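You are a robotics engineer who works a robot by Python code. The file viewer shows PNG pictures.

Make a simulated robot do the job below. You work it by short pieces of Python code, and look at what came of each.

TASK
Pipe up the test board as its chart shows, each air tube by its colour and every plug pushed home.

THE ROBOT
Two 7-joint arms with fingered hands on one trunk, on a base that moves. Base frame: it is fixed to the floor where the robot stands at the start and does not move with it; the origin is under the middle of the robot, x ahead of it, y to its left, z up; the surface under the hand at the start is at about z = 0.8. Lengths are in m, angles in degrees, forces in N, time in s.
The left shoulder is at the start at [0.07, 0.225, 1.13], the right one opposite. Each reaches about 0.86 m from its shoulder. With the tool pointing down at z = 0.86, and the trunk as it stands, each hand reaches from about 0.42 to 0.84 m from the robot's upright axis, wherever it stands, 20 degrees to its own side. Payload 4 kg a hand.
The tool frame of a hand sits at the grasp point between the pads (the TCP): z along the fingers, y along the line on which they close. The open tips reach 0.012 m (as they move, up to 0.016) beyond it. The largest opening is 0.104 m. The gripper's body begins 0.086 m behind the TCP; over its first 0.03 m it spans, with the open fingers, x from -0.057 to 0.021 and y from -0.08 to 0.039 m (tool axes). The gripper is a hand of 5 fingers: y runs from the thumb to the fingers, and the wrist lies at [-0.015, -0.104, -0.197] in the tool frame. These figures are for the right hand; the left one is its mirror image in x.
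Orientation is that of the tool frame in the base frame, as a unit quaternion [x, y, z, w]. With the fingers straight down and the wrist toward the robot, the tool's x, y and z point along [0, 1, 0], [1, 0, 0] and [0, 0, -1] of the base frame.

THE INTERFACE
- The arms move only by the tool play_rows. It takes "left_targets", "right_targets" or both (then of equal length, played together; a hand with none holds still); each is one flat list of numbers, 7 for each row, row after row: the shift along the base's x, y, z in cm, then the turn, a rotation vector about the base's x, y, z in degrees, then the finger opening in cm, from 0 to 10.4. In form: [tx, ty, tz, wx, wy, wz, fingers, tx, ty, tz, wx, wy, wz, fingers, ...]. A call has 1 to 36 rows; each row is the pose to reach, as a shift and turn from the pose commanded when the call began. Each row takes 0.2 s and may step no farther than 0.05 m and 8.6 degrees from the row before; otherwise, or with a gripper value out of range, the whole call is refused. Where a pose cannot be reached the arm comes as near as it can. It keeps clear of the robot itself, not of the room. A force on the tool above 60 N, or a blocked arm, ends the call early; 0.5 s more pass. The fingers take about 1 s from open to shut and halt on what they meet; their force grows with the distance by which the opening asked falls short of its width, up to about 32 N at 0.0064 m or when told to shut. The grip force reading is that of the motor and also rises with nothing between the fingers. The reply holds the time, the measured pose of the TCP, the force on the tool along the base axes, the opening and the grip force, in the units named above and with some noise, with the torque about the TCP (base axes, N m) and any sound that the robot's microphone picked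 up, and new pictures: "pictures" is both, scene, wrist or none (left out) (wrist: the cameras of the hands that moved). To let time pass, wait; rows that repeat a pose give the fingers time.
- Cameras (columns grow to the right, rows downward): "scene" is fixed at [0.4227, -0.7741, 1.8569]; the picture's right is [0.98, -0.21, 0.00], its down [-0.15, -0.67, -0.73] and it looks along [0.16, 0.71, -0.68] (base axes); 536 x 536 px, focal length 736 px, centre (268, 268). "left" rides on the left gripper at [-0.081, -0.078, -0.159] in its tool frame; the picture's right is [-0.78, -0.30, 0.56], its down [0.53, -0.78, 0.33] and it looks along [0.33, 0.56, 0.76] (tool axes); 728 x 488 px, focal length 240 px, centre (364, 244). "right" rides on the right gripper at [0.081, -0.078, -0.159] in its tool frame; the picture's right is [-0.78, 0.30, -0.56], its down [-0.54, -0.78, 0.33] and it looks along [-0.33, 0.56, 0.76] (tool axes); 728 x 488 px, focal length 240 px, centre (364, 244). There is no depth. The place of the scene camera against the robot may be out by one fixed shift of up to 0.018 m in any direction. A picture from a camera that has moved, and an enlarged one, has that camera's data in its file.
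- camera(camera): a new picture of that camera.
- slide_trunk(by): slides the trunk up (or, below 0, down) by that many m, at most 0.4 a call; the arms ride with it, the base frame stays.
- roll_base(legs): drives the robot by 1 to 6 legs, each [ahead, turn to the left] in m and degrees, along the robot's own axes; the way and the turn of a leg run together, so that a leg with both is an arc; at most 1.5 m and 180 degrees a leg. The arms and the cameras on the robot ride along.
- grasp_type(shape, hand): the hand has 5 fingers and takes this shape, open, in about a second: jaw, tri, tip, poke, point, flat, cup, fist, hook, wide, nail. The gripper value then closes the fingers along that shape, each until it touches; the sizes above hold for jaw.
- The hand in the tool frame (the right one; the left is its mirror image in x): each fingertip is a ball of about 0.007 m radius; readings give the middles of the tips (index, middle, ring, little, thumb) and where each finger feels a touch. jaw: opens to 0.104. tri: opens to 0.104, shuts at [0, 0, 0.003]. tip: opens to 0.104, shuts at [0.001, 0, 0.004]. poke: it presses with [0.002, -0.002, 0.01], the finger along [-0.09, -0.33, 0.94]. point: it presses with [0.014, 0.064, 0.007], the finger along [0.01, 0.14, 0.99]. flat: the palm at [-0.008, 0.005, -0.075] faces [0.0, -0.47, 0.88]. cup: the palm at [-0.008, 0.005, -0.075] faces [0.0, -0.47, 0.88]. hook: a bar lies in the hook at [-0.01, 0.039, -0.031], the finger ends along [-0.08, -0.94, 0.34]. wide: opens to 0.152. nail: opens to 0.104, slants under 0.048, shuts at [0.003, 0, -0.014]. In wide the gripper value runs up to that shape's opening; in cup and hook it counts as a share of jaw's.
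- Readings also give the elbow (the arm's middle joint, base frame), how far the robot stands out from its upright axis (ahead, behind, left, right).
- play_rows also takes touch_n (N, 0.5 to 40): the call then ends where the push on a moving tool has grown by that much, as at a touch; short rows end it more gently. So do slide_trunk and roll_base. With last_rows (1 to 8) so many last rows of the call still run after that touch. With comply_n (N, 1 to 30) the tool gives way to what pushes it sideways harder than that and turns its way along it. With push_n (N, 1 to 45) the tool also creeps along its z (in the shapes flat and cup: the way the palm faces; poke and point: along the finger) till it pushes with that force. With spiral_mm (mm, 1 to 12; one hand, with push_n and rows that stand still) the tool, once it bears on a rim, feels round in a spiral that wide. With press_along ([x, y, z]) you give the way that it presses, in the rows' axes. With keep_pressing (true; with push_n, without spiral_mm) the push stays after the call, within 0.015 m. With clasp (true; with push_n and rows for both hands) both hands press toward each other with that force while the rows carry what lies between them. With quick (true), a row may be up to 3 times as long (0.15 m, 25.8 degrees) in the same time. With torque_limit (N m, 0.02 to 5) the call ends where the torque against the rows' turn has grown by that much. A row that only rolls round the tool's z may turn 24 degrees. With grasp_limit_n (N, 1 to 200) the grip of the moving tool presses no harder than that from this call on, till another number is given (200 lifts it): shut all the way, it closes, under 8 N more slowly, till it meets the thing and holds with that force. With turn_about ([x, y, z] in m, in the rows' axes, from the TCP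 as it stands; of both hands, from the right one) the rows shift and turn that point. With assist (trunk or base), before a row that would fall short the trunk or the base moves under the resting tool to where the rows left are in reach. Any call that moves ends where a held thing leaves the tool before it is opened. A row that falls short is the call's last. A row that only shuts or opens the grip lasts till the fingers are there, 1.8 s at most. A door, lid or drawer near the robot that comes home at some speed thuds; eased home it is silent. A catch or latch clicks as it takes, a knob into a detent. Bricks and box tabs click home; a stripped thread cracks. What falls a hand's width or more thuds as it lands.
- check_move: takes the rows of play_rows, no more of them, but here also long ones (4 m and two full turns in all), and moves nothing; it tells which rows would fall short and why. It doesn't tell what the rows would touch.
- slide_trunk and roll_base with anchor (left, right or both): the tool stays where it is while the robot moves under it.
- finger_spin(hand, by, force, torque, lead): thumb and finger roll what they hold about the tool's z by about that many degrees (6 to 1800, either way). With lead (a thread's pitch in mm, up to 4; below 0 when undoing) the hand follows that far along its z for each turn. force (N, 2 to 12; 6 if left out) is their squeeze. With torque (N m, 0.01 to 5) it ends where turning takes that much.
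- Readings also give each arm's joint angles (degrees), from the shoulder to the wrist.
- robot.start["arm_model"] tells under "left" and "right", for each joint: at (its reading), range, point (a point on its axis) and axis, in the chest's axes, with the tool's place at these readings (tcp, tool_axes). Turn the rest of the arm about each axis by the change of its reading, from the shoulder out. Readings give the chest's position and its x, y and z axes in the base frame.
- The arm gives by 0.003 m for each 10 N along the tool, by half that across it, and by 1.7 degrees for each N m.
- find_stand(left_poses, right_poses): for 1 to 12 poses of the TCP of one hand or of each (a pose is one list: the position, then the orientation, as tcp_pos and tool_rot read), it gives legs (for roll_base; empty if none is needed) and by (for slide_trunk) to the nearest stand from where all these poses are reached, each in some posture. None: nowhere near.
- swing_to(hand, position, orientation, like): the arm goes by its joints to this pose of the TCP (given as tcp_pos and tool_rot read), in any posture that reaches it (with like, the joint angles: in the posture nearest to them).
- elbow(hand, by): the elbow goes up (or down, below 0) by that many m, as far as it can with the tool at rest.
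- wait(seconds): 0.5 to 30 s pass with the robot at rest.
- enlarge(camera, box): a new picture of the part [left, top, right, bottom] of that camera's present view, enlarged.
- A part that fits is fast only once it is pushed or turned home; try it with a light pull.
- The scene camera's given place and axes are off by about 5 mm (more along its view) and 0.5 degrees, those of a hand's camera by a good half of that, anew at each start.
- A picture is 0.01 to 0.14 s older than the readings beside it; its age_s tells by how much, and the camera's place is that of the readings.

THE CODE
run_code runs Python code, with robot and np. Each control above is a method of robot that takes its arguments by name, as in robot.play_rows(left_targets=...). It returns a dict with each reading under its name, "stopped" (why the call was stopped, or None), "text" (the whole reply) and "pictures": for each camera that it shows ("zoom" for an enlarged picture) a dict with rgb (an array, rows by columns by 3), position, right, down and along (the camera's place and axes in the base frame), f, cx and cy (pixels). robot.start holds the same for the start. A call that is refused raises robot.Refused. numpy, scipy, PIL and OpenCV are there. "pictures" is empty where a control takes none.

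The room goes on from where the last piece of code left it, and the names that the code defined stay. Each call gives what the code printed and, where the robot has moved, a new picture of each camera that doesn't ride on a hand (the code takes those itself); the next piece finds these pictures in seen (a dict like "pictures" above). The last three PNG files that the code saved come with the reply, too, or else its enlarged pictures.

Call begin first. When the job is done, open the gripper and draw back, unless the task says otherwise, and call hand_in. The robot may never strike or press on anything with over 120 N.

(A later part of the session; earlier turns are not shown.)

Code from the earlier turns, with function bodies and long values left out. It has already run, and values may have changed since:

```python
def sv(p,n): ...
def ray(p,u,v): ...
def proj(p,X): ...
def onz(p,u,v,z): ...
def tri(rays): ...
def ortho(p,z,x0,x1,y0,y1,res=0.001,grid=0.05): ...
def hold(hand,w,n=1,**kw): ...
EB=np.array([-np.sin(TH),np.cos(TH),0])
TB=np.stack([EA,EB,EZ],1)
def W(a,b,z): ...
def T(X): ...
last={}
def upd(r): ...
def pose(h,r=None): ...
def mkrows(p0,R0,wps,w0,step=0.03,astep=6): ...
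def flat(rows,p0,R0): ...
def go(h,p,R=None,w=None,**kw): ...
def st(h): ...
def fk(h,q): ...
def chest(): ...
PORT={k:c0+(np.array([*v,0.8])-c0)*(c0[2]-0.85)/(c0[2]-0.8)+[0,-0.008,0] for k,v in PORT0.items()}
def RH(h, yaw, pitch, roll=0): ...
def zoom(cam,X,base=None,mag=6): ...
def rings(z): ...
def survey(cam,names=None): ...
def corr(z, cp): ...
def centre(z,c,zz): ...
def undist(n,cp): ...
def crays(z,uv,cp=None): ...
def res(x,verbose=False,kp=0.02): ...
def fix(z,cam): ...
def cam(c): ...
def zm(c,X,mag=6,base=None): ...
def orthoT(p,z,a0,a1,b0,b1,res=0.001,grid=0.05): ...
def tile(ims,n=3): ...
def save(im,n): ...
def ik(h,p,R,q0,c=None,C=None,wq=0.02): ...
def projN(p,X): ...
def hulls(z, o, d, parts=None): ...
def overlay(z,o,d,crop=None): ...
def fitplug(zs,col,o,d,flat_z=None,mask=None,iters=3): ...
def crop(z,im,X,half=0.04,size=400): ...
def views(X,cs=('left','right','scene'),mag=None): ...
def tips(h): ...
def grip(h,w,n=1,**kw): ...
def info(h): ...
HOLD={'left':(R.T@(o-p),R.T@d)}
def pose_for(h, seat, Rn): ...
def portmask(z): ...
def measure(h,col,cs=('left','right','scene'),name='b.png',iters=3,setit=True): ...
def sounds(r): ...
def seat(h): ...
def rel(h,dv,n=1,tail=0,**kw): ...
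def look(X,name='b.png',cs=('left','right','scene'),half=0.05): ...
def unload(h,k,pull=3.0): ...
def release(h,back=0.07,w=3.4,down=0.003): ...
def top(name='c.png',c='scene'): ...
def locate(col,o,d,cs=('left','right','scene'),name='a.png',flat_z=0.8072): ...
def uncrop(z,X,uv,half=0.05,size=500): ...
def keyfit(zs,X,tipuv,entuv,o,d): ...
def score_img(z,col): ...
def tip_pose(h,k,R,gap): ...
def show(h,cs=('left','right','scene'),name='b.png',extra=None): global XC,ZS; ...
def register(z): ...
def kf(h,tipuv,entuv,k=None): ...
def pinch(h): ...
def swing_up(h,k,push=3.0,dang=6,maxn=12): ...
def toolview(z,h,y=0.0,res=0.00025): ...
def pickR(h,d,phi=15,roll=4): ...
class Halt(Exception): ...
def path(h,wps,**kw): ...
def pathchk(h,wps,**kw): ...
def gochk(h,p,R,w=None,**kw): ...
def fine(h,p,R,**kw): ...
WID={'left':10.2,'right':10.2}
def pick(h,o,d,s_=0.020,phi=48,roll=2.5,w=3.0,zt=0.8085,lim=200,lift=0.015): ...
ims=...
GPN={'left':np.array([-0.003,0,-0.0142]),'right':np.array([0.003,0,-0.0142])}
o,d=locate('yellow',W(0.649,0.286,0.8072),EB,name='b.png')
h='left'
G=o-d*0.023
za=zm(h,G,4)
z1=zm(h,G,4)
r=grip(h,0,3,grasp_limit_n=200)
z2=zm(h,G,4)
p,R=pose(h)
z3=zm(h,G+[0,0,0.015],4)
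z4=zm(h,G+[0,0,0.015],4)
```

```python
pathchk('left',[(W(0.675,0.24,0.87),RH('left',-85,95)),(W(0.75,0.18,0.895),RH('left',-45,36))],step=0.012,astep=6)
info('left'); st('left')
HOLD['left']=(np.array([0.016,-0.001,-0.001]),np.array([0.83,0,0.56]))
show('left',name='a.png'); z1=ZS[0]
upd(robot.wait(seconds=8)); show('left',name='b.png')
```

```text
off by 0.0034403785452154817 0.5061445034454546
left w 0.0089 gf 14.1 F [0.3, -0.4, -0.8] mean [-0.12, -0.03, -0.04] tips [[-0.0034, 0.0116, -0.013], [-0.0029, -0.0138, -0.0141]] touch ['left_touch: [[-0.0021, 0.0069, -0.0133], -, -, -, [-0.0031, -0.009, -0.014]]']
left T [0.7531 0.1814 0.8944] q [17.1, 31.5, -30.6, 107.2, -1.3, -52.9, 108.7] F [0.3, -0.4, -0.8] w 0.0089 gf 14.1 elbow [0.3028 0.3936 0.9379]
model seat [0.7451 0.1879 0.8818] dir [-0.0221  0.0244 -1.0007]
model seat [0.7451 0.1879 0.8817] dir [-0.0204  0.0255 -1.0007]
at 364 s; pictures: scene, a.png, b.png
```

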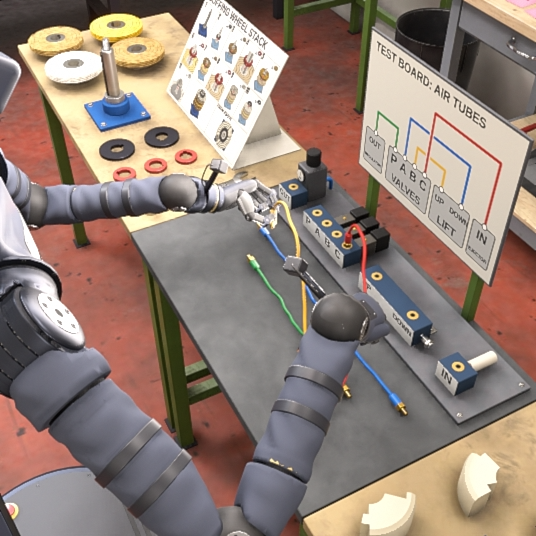

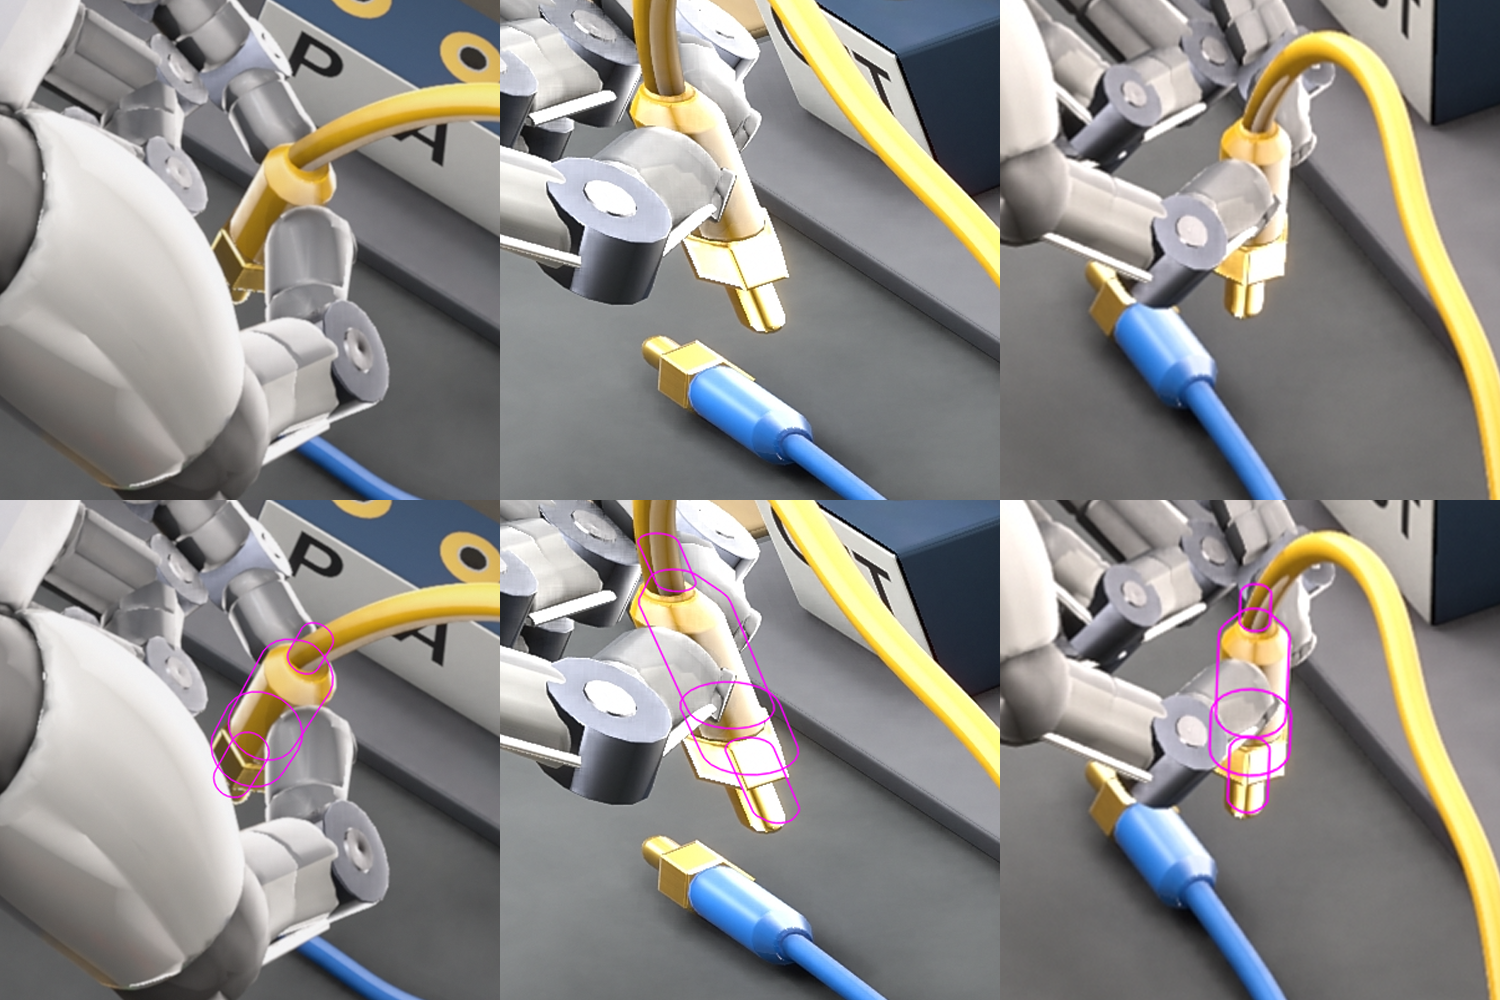

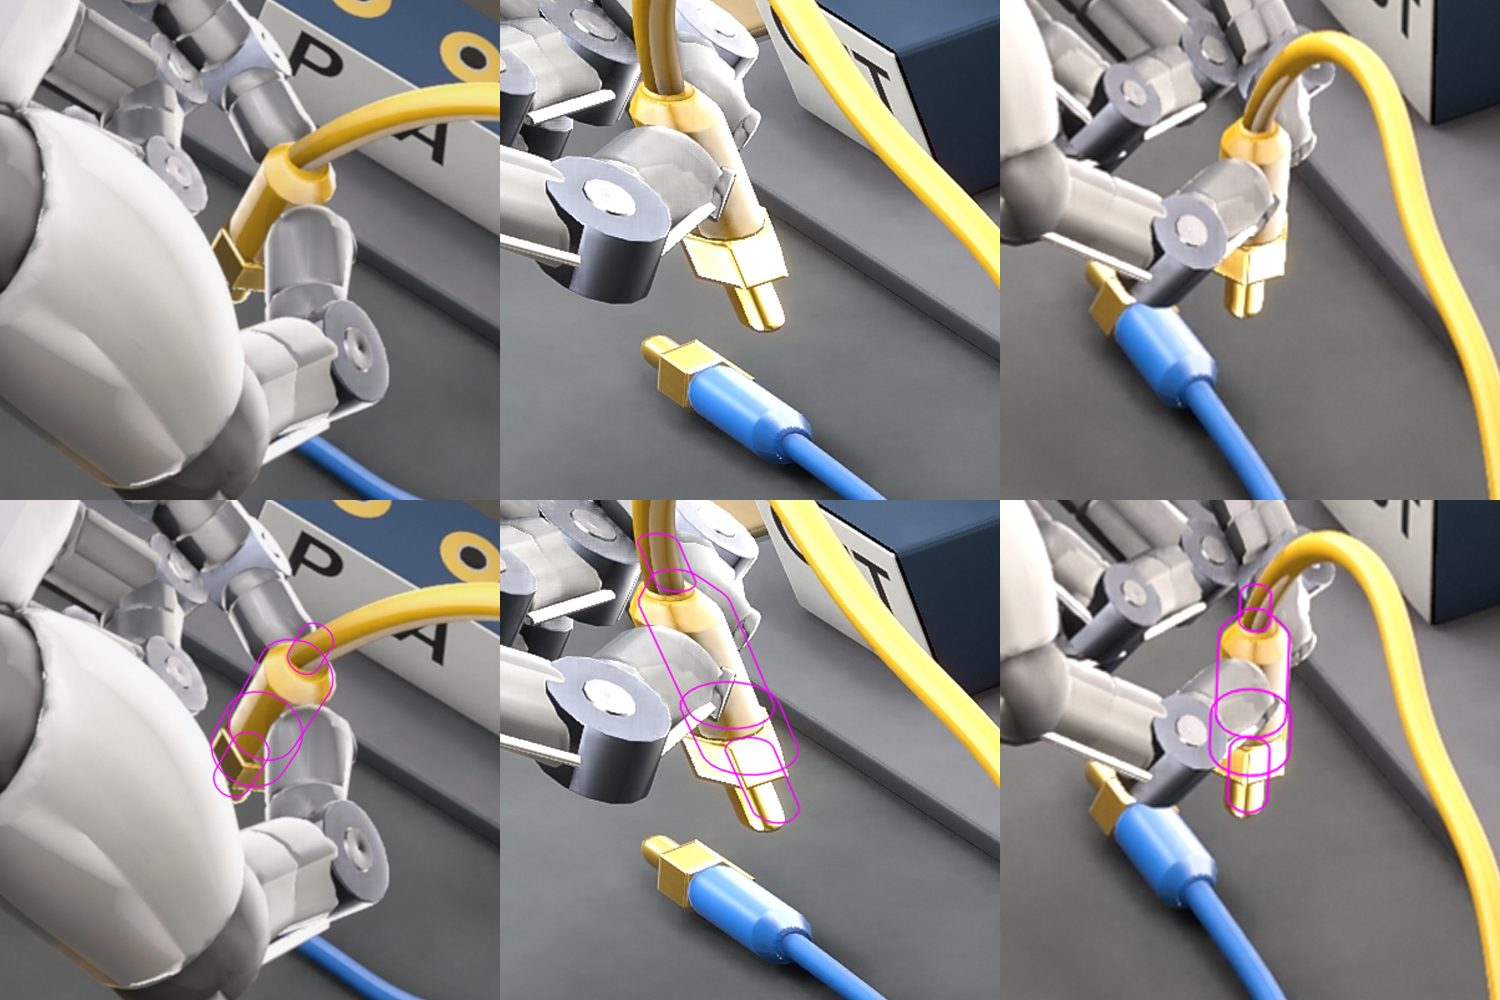

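```python
kf('left',[(240,292),(265,318),(243,308)],[(303,157),(163,88),(250,128)])
def upright(h,yaw):
    dl=HOLD[h][1]; Rn=RH(h,yaw,np.degrees(np.arctan2(dl[2],abs(dl[0]))))
    return pose_for(h,np.zeros(3),Rn)[1]
RR=upright('left',-36); pp=tip_pose('left','B',RR,0.008); print(TB.T@RR[:,2])
gochk('right',W(0.66,-0.14,0.95),RH('right',100,76))
pathchk('left',[(pp+W(-0.04,0.02,0.022),RR),(pp+[0,0,0.015],RR),(pp,RR)],step=0.012); fine('left',pp,RR); info('left'); st('left')
show('left')
```

```text
reg [[0.0, 0.0], [-2.7, 5.3], [0.3, 0.4]]
rms 0.57 dir [-0.026  -0.0005 -0.9997] hold (array([ 0.0156, -0.0035, -0.0016]), array([ 0.8207, -0.0224,  0.571 ]))
[ 0.6716 -0.4721 -0.571 ]
off by 0.00200781577235451 0.3010045528110754
off by 0.0027463254165628736 0.28184151158021253
left w 0.0089 gf 14.5 F [0.1, -0.3, -0.1] mean [0.03, 0.22, -0.36] tips [[-0.0034, 0.0116, -0.013], [-0.0029, -0.0138, -0.0141]] touch ['left_touch: [[-0.0025, 0.0069, -0.012], -, -, -, [-0.0029, -0.0091, -0.0133]]']
left T [0.8721 0.1224 0.884 ] q [33.8, 10.9, -34.1, 76.9, -16.7, -50.8, 115.1] F [0.1, -0.3, -0.1] w 0.0089 gf 14.5 elbow [0.3991 0.2792 0.9468]
model seat [0.862  0.1259 0.8721] dir [ 0.     -0.0004 -1.    ]
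at 370 s; pictures: scene, b.png
```

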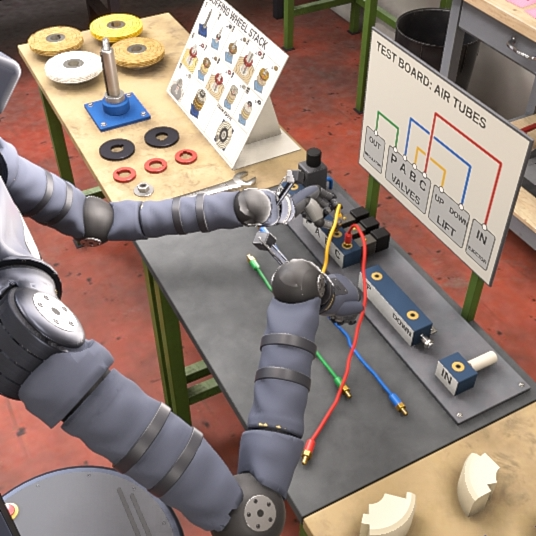

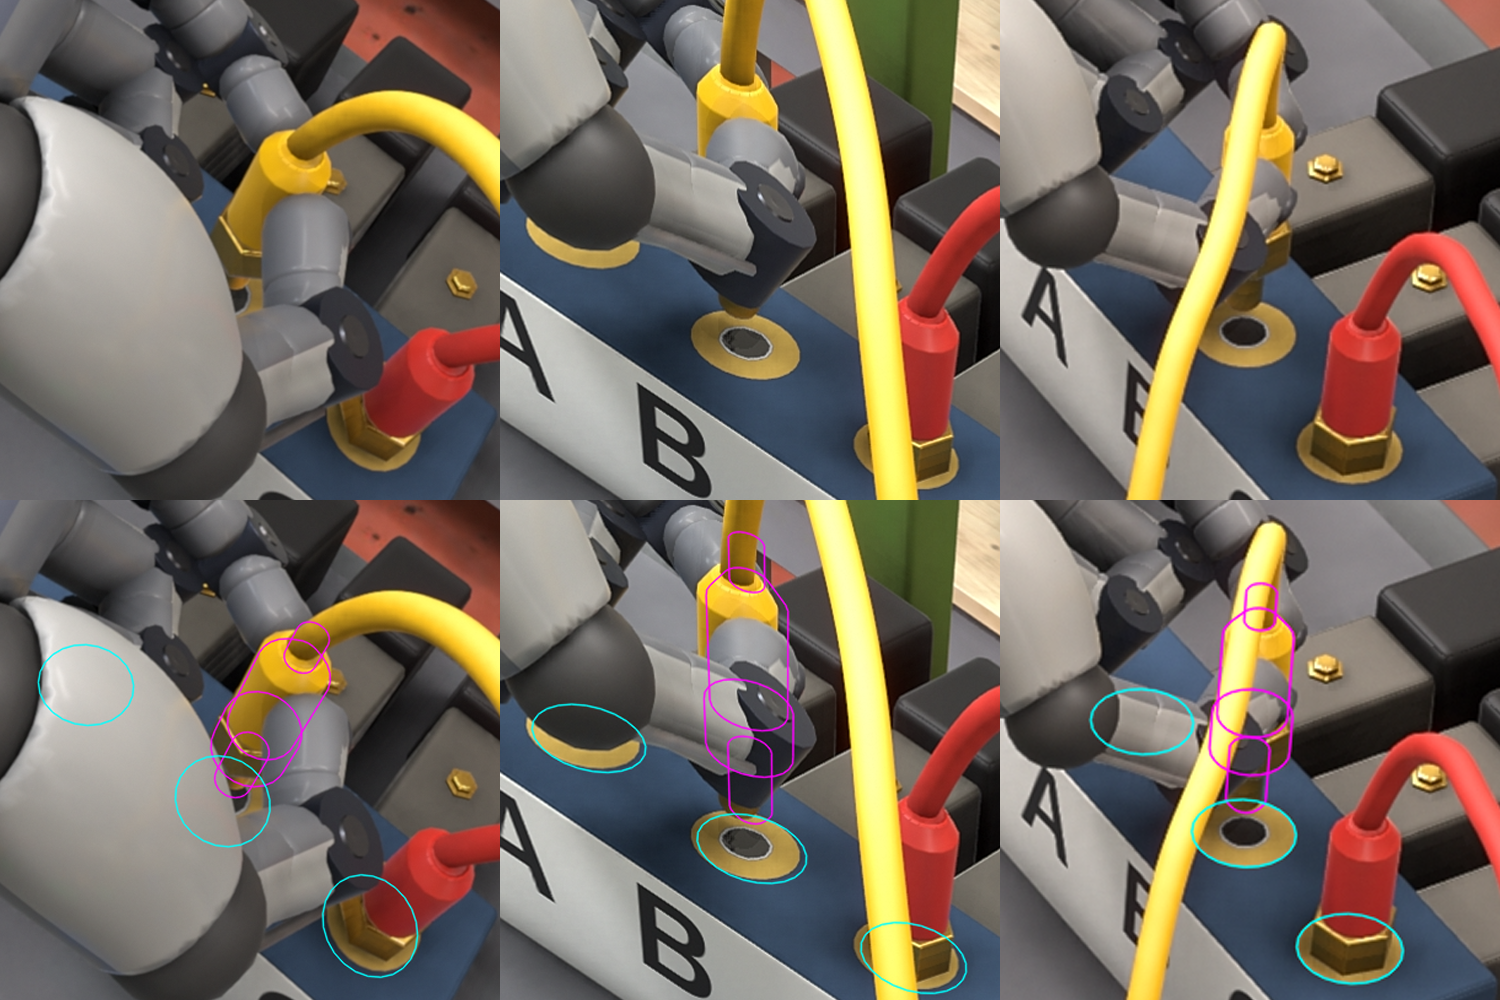

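```python
kf('left',[None,(240,309),(245,302)],[(303,150),(240,77),(263,119)],'B')
def tipoff(h,k):
    p,R=pose(h); return T(p+R@(HOLD[h][0]+0.014*HOLD[h][1])-PORT[k])
def enter(h,k):
    R=pose(h)[1]; pp=tip_pose(h,k,R,0.005)
    fine(h,pp,R,n=4,tol=0.0005); print('tip',tipoff(h,k))
    r=rel(h,[0,0,-0.003],3,2); e=tipoff(h,k); print('tip',e)
    if np.hypot(e[0],e[1])>0.0005: rel(h,W(-e[0],-e[1],0),1,2); print('tip',tipoff(h,k))
    r=rel(h,[0,0,-0.010],12,2,touch_n=4); print('tip',tipoff(h,k)); info(h)
enter('left','B'); show('left')
```

```text
reg [[0.0, 0.0], [0.0, 0.0], [0.0, 0.0]]
rms 0.44 dir [-0.0157  0.0211 -0.9997] hold (array([ 0.0172, -0.0013, -0.0011]), array([ 0.835 , -0.0143,  0.55  ]))
tip-port [0.0006 0.0026 0.0063]
tip [0.0003 0.0002 0.0039]
tip [0.0004 0.0003 0.0005]
tip [-0.0014  0.0018 -0.    ]
  stop: stopped in row 9 (left hand): the force on the tool changed by as much
tip [-0.0011  0.0008 -0.0036]
left w 0.0079 gf 31.5 F [1.9, 1.8, -0.6] mean [0.13, 0.12, -0.44] tips [[-0.0038, 0.0109, -0.013], [-0.0023, -0.0133, -0.0153]] touch ['left_touch: [[-0.001, 0.0074, -0.0096], -, -, -, [-0.002, -0.0077, -0.0114]]']
model seat [0.8613 0.1262 0.8607] dir [-0.0129  0.0228 -0.9997]
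at 377 s; pictures: scene, b.png
```

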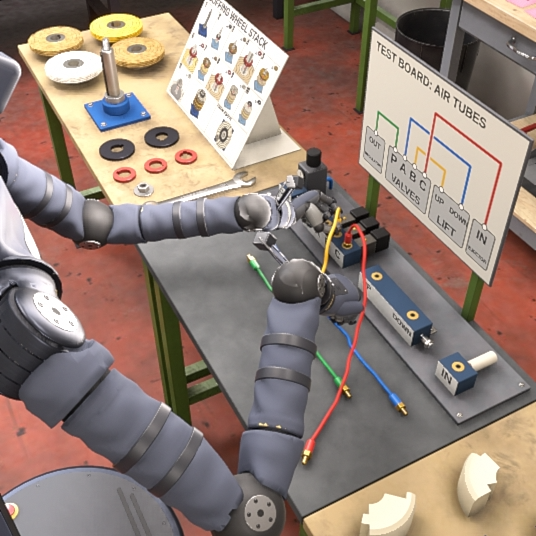

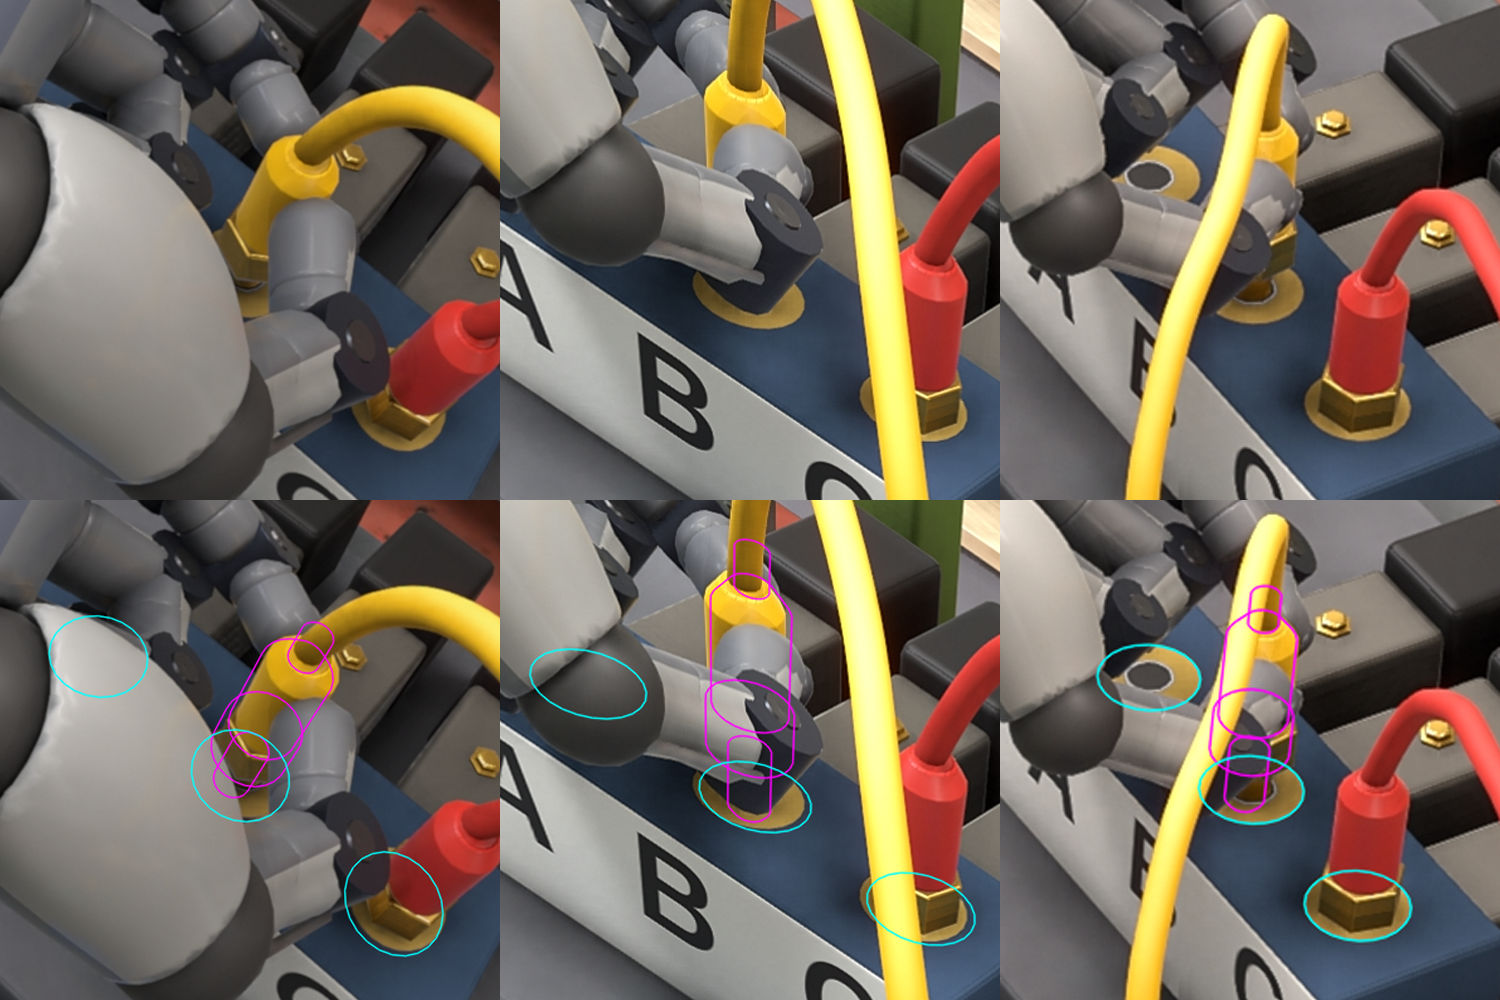

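```python
def touches(h):
    l=[l for l in last['text'].split('\n') if l.startswith(h+'_touch')]
    if not l: return [0]*5
    import re
    body=l[0].split(':',1)[1].strip()[1:-1]
    return [0 if t=='-' else 1 for t in re.findall(r'\[[^\]]*\]|-(?![\d.])',body)]
def push(h,k,fmax=27,n=16):
    for i in range(n):
        F=np.array(last[h+'_mean force']); lat=F[:2]*0.00025 if np.hypot(*F[:2])>1.0 else np.zeros(2)
        lat=np.clip(lat,-0.0008,0.0008)
        r=rel(h,[lat[0],lat[1],-0.002],2,2)
        print('  seat',T(seat(h)-PORT[k]),'F',T(r[h+'_mean force']).round(1),r[h+'_gripper_force'],touches(h))
        if sounds(r): return True
        if r['stopped'] or r[h+'_mean force'][2]>fmax or any(touches(h)[1:4]): return False
    return False
print(push('left','B')); zs=look(PORT['B']+[0,0,0.012])
```

```text
seat [ 0.0004 -0.0007  0.0111] F [ 0.4 -0.1  1. ] 16.2 [1, 0, 0, 0, 1]
  seat [-0.0004  0.0008  0.0095] F [2.3 0.8 2.8] 32.1 [1, 0, 0, 0, 1]
  seat [ 0.0001 -0.0006  0.0102] F [2.6 0.8 5.4] 31.8 [1, 0, 0, 0, 1]
  seat [0.0017 0.0018 0.0057] F [2.4 1.2 5.6] 32.2 [1, 0, 0, 0, 1]
  seat [0.0017 0.0014 0.0062] F [1.9 1.2 7.2] 32.6 [1, 0, 0, 0, 1]
  seat [0.0015 0.     0.0065] F [1.7 1.8 8.6] 32.4 [1, 0, 0, 0, 1]
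  seat [0.0019 0.0004 0.006 ] F [ 1.3  0.4 10. ] 31.8 [1, 0, 0, 0, 1]
  seat [0.0028 0.002  0.0042] F [ 1.2 -0.1 11.5] 32.3 [1, 0, 0, 0, 1]
  seat [0.0029 0.002  0.0038] F [ 1.7 -0.1 15. ] 32.1 [1, 0, 0, 0, 1]
  seat [0.0029 0.0021 0.0037] F [ 2.  -0.1 16.6] 31.7 [1, 0, 0, 0, 1]
  seat [0.0032 0.0012 0.0009] F [-0.3 -0.2 17.3] 32.2 [1, 0, 0, 0, 1]
  seat [0.0034 0.0012 0.0007] F [-1.2  0.2 19.1] 31.9 [1, 0, 0, 0, 1]
  seat [0.0033 0.0012 0.0004] F [ 2.   0.4 20.5] 32.0 [1, 0, 0, 0, 1]
  seat [0.0041 0.0004 0.001 ] F [-1.5 -0.3 21.5] 32.4 [1, 0, 0, 0, 1]
  seat [0.004  0.0005 0.0006] F [ 0.7 -0.1 24.6] 32.1 [1, 0, 0, 0, 1]
  seat [ 0.0036  0.0019 -0.0016] F [-1.1  0.2 26.7] 31.8 [1, 0, 0, 0, 1]
False
at 392 s; pictures: scene, b.png
```

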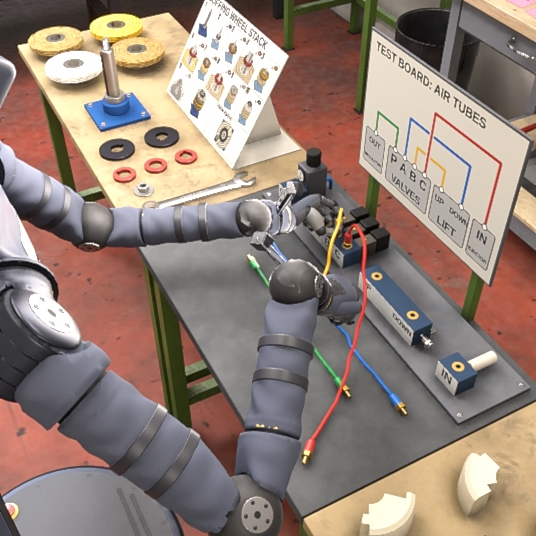

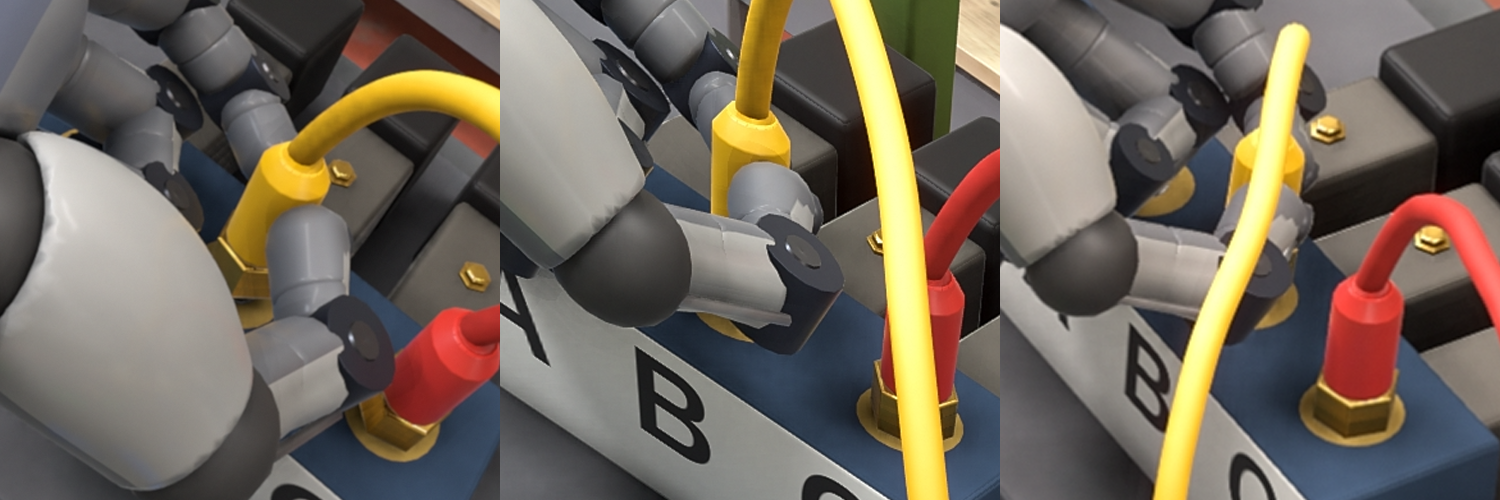

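```python
def relax(h,k,target=0.8):
    for i in range(16):
        F=np.array(last[h+'_mean force'])
        if abs(F[2])<target+0.5 and np.hypot(*F[:2])<1.5: break
        dz=np.clip((F[2]-0.5)*0.0006,-0.003,0.005); lat=np.clip(F[:2]*0.0003,-0.001,0.001)
        r=rel(h,[lat[0],lat[1],dz],2,2)
        print('  seat',T(seat(h)-PORT[k]),'F',T(r[h+'_mean force']).round(1),r[h+'_gripper_force'],touches(h))
relax('left','B'); info('left')
gochk('right',W(0.70,-0.21,0.97),RH('right',108,60))
show('left')
```

```text
seat [ 0.003   0.002  -0.0013] F [-0.6 -0.6 19.3] 32.1 [1, 0, 0, 0, 1]
  seat [ 0.0031  0.0013 -0.0003] F [-1.2 -0.9 14.2] 32.2 [1, 0, 0, 0, 1]
  seat [0.0029 0.001  0.0007] F [-0.6 -0.3  8.1] 32.3 [1, 0, 0, 0, 1]
  seat [0.0029 0.0015 0.001 ] F [-2.6 -0.8  3. ] 32.0 [1, 0, 0, 0, 1]
  seat [0.0026 0.0013 0.0012] F [-1.1 -1.   2.4] 32.7 [1, 0, 0, 0, 1]
  seat [0.0025 0.0003 0.0018] F [-0.2 -1.2  0.8] 32.5 [1, 0, 0, 0, 1]
left w 0.0082 gf 32.5 F [-0.2, -1.1, 1.6] mean [0.1, -1.25, 0.85] tips [[-0.0043, 0.0111, -0.0134], [-0.0057, -0.0118, -0.0174]] touch ['left_touch: [[-0.0017, 0.0068, -0.0108], -, -, -, [-0.005, -0.0067, -0.0148]]']
off by 0.0037233072245183257 0.3457090370197443
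model seat [0.8649 0.1257 0.8526] dir [-0.0125  0.0237 -0.9996]
at 400 s; pictures: scene, b.png
```

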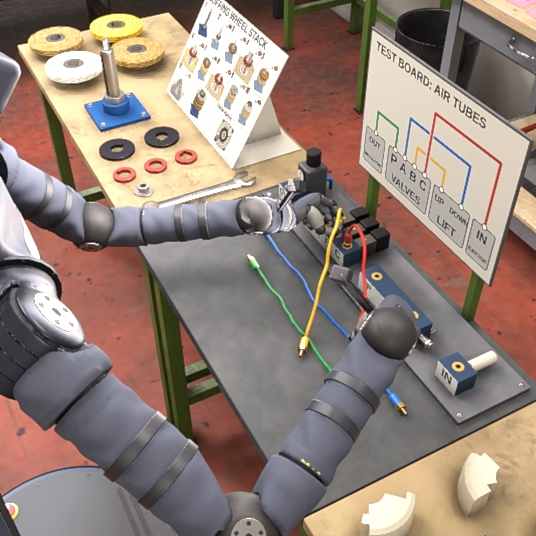

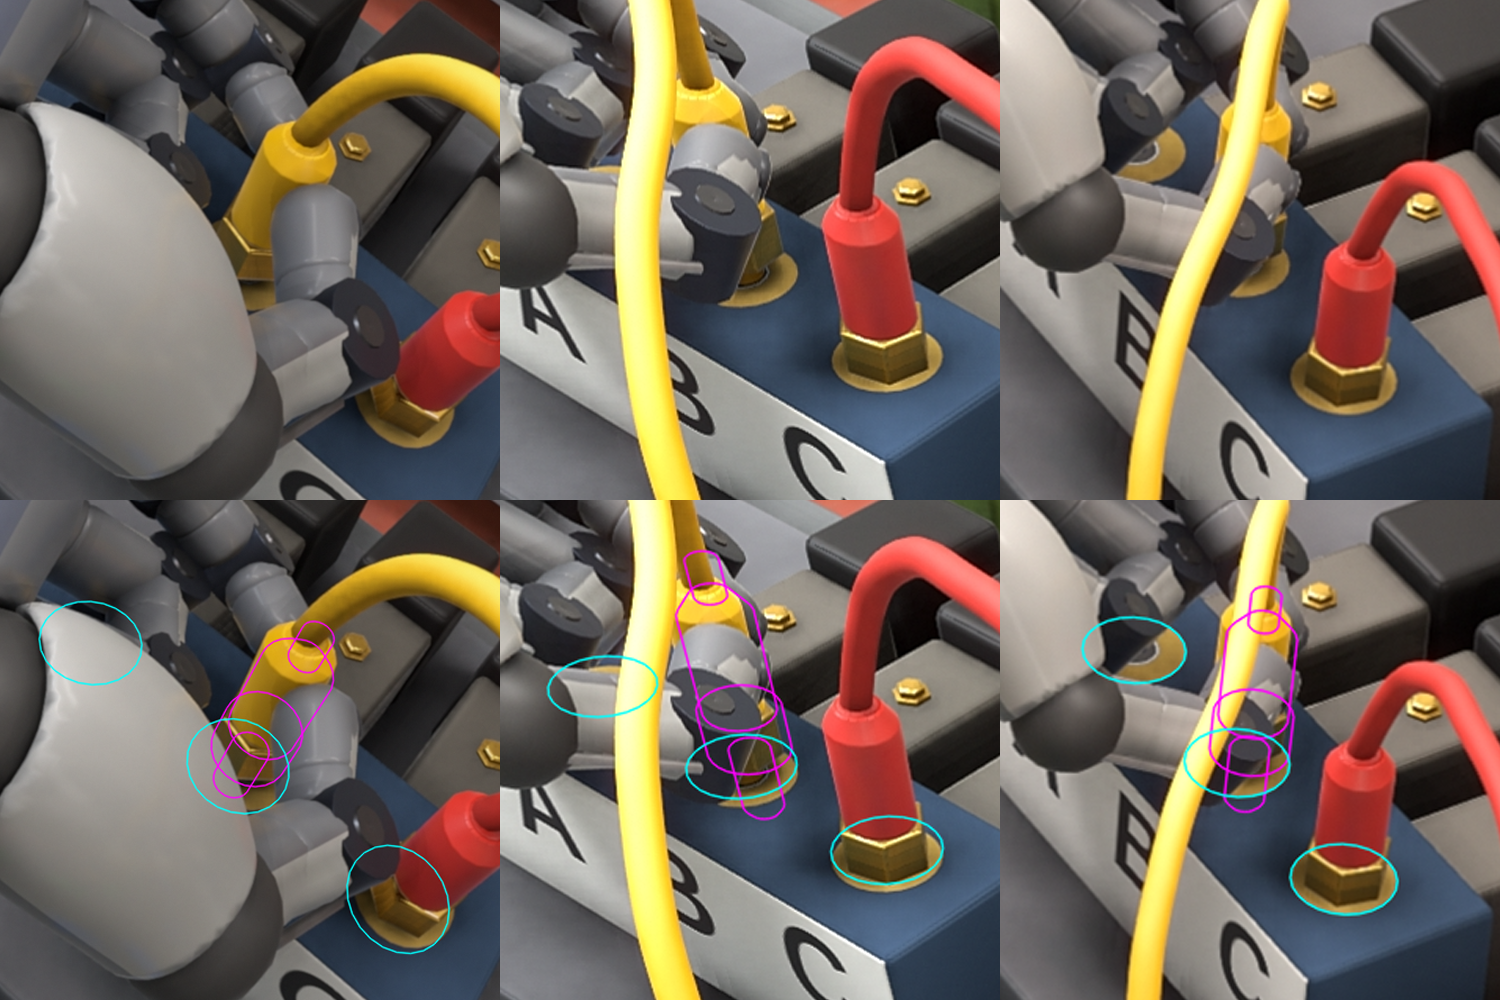

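```python
def pinchoff(h,k):
    p,R=pose(h); return T(p+R@(HOLD[h][0]-0.022*HOLD[h][1])-PORT[k])
def push(h,k,fmax=27,n=18,step=0.002,bias=(0,0)):
    for i in range(n):
        e=pinchoff(h,k)[:2]-np.array(bias); lat=np.clip(-e*0.6,-0.001,0.001) if np.hypot(*e)>0.0005 else np.zeros(2)
        r=rel(h,W(lat[0],lat[1],-step),2,2)
        print('  pinch',pinchoff(h,k)-[0,0,0.022],'F',T(r[h+'_mean force']).round(1),r[h+'_gripper_force'],touches(h))
        if sounds(r): return True
        if r['stopped'] or r[h+'_mean force'][2]>fmax or any(touches(h)[1:4]): return False
    return False
for i in range(3):
    e=pinchoff('left','B'); print(e,T(last['left_mean force']))
    if np.hypot(e[0],e[1])<0.0007: break
    rel('left',W(-e[0],-e[1],0),2,2)
show('left',name='a.png')
print(push('left','B')); zs=look(PORT['B']+[0,0,0.012])
```

```text
[ 0.0031 -0.0004  0.0243] [ 1.3171 -0.1459  1.76  ]
[0.0013 0.001  0.0251] [6.1006 0.8604 3.12  ]
[-0.0002  0.0012  0.0256] [8.5708 1.3476 2.54  ]
model seat [0.8615 0.1273 0.854 ] dir [-0.011   0.0268 -0.9996]
  pinch [-0.0001  0.0002  0.0023] F [7.4 4.  5.7] 31.8 [1, 0, 0, 0, 1]
  pinch [0.0003 0.0003 0.0018] F [6.8 4.1 8.3] 32.4 [1, 0, 0, 0, 1]
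  pinch [-0.      0.0001  0.0018] F [6.7 4.1 9.4] 31.8 [1, 0, 0, 0, 1]
  pinch [-0.0001 -0.0002  0.0017] F [ 7.5  4.9 11.2] 32.1 [1, 0, 0, 0, 1]
  pinch [0.0006 0.     0.0014] F [ 8.7  4.4 13.2] 31.7 [1, 0, 0, 0, 1]
  pinch [-0.0007 -0.0002  0.0003] F [ 7.3  3.4 14.4] 32.4 [1, 0, 0, 0, 1]
  SOUND ['heard: snap']
  pinch [-0.0015 -0.0005 -0.0022] F [ 5.7  2.4 12.8] 32.4 [1, 0, 1, 0, 1]
True
at 409 s; pictures: scene, a.png, b.png
```

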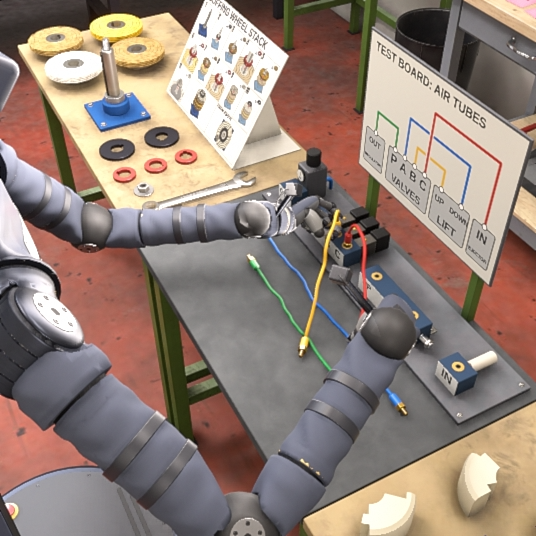

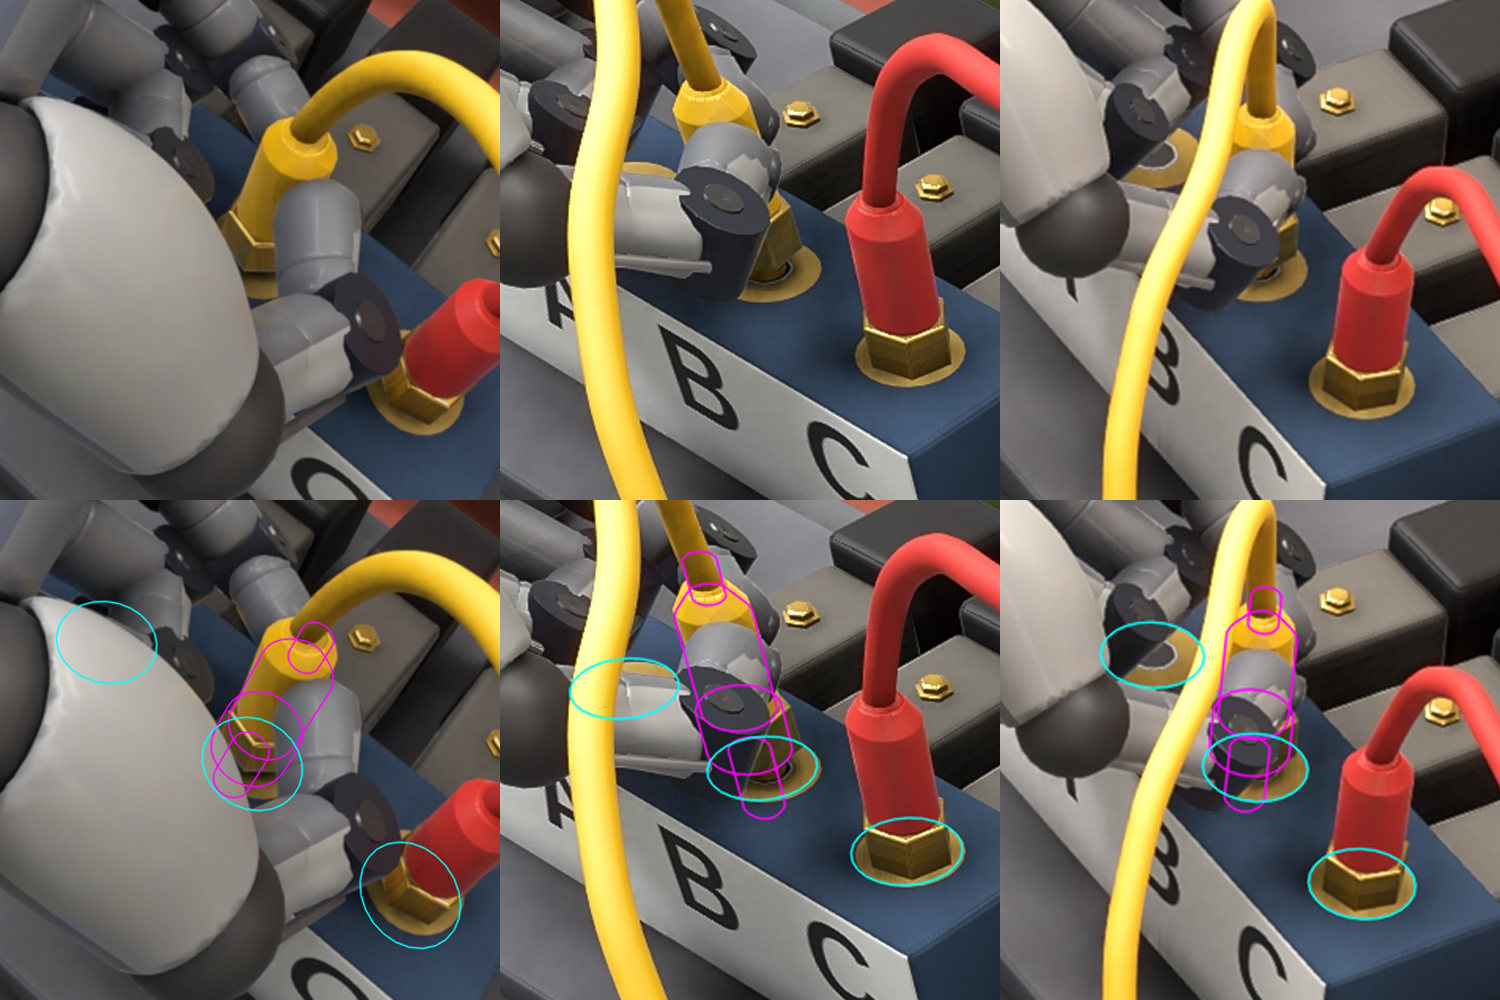

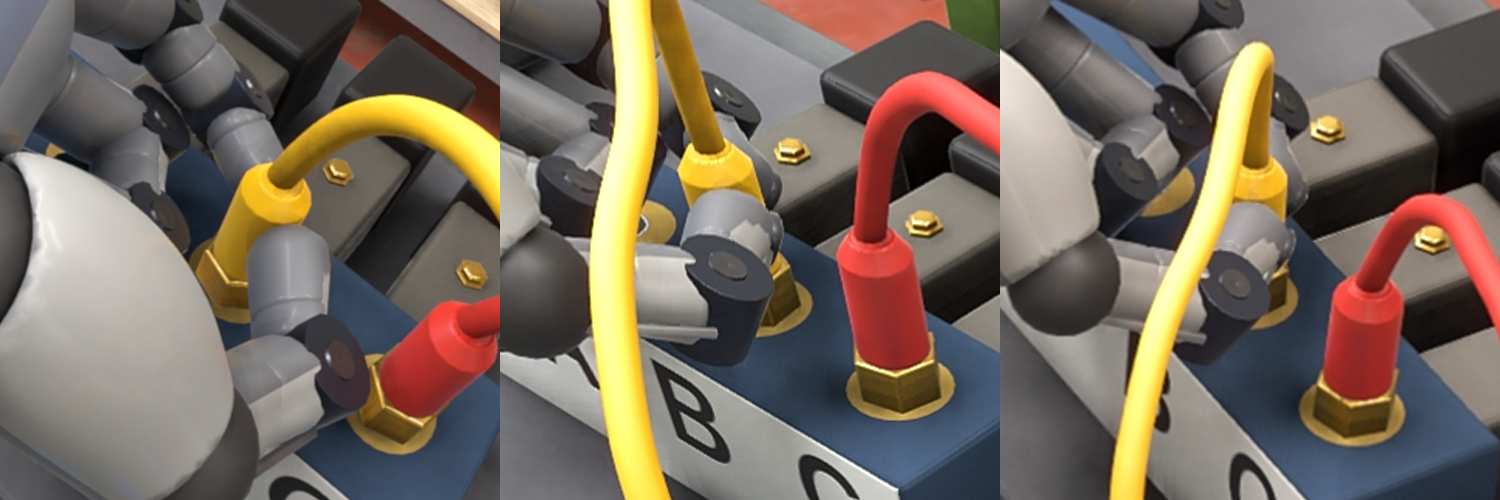

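```python
def finish(h,k,w=2.5):
    relax(h,k); z0=pinchoff(h,k)[2]
    for i in range(6):
        r=rel(h,[0,0,0.002],2,2); print('  pull',round(pinchoff(h,k)[2]-z0,4),T(r[h+'_mean force']).round(1))
        if r[h+'_mean force'][2]<-3: break
    relax(h,k)
    grip(h,w,3); p,R=pose(h); info(h)
    b=-R[:,2]
    rel(h,b*0.025+[0,0,0.003],5,0,touch_n=5); rel(h,b*0.045+[0,0,0.012],4,1,touch_n=5)
finish('left','B')
upd(robot.wait(seconds=0.5)); zs=look(PORT['B']+[0,0,0.012],'a.png'); top()
```

```text
seat [-0.0017  0.0002 -0.002 ] F [4.6 1.6 6.4] 31.4 [1, 0, 0, 0, 1]
  seat [-0.0012  0.0002 -0.0018] F [0.7 0.8 2.9] 32.1 [1, 0, 0, 0, 1]
  seat [-0.001   0.0003 -0.0034] F [-0.3 -1.4  0.6] 31.8 [1, 0, 0, 0, 1]
  pull 0.0008 [-0.9 -0.6 -3.3]
  seat [ 0.0013 -0.0003 -0.0026] F [0.8 1.8 0.1] 32.2 [1, 0, 0, 0, 1]
  seat [ 0.0013 -0.0002 -0.0026] F [0.1 1.7 1.9] 31.9 [1, 0, 0, 0, 1]
  seat [ 0.0011 -0.0001 -0.0026] F [2.5 0.  1.2] 32.4 [1, 0, 0, 0, 1]
  seat [ 0.0009  0.0001 -0.0019] F [ 0.4  0.2 -1.8] 32.1 [1, 0, 0, 0, 1]
  seat [ 0.0019 -0.0002 -0.0023] F [-1.5 -1.  -4.4] 31.8 [1, 0, 0, 0, 1]
  seat [ 0.002  -0.0003 -0.0026] F [0.2 1.7 2.9] 32.0 [1, 0, 0, 0, 1]
  seat [ 0.0018 -0.0003 -0.0026] F [2.5 1.8 2.3] 32.1 [1, 0, 0, 0, 1]
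  seat [ 0.002   0.     -0.0026] F [-1.2 -0.7  0. ] 32.1 [1, 0, 0, 0, 1]
left w 0.0246 gf 0.2 F [-1.2, 0.2, 1.4] mean [-0.66, -0.39, 0.41] tips [[-0.0022, 0.0203, -0.0127], [-0.0021, -0.0203, -0.0152]] touch ['left_touch: [-, -, [0.0353, 0.0249, -0.0306], -, -]']
at 428 s; pictures: scene, a.png, c.png
```

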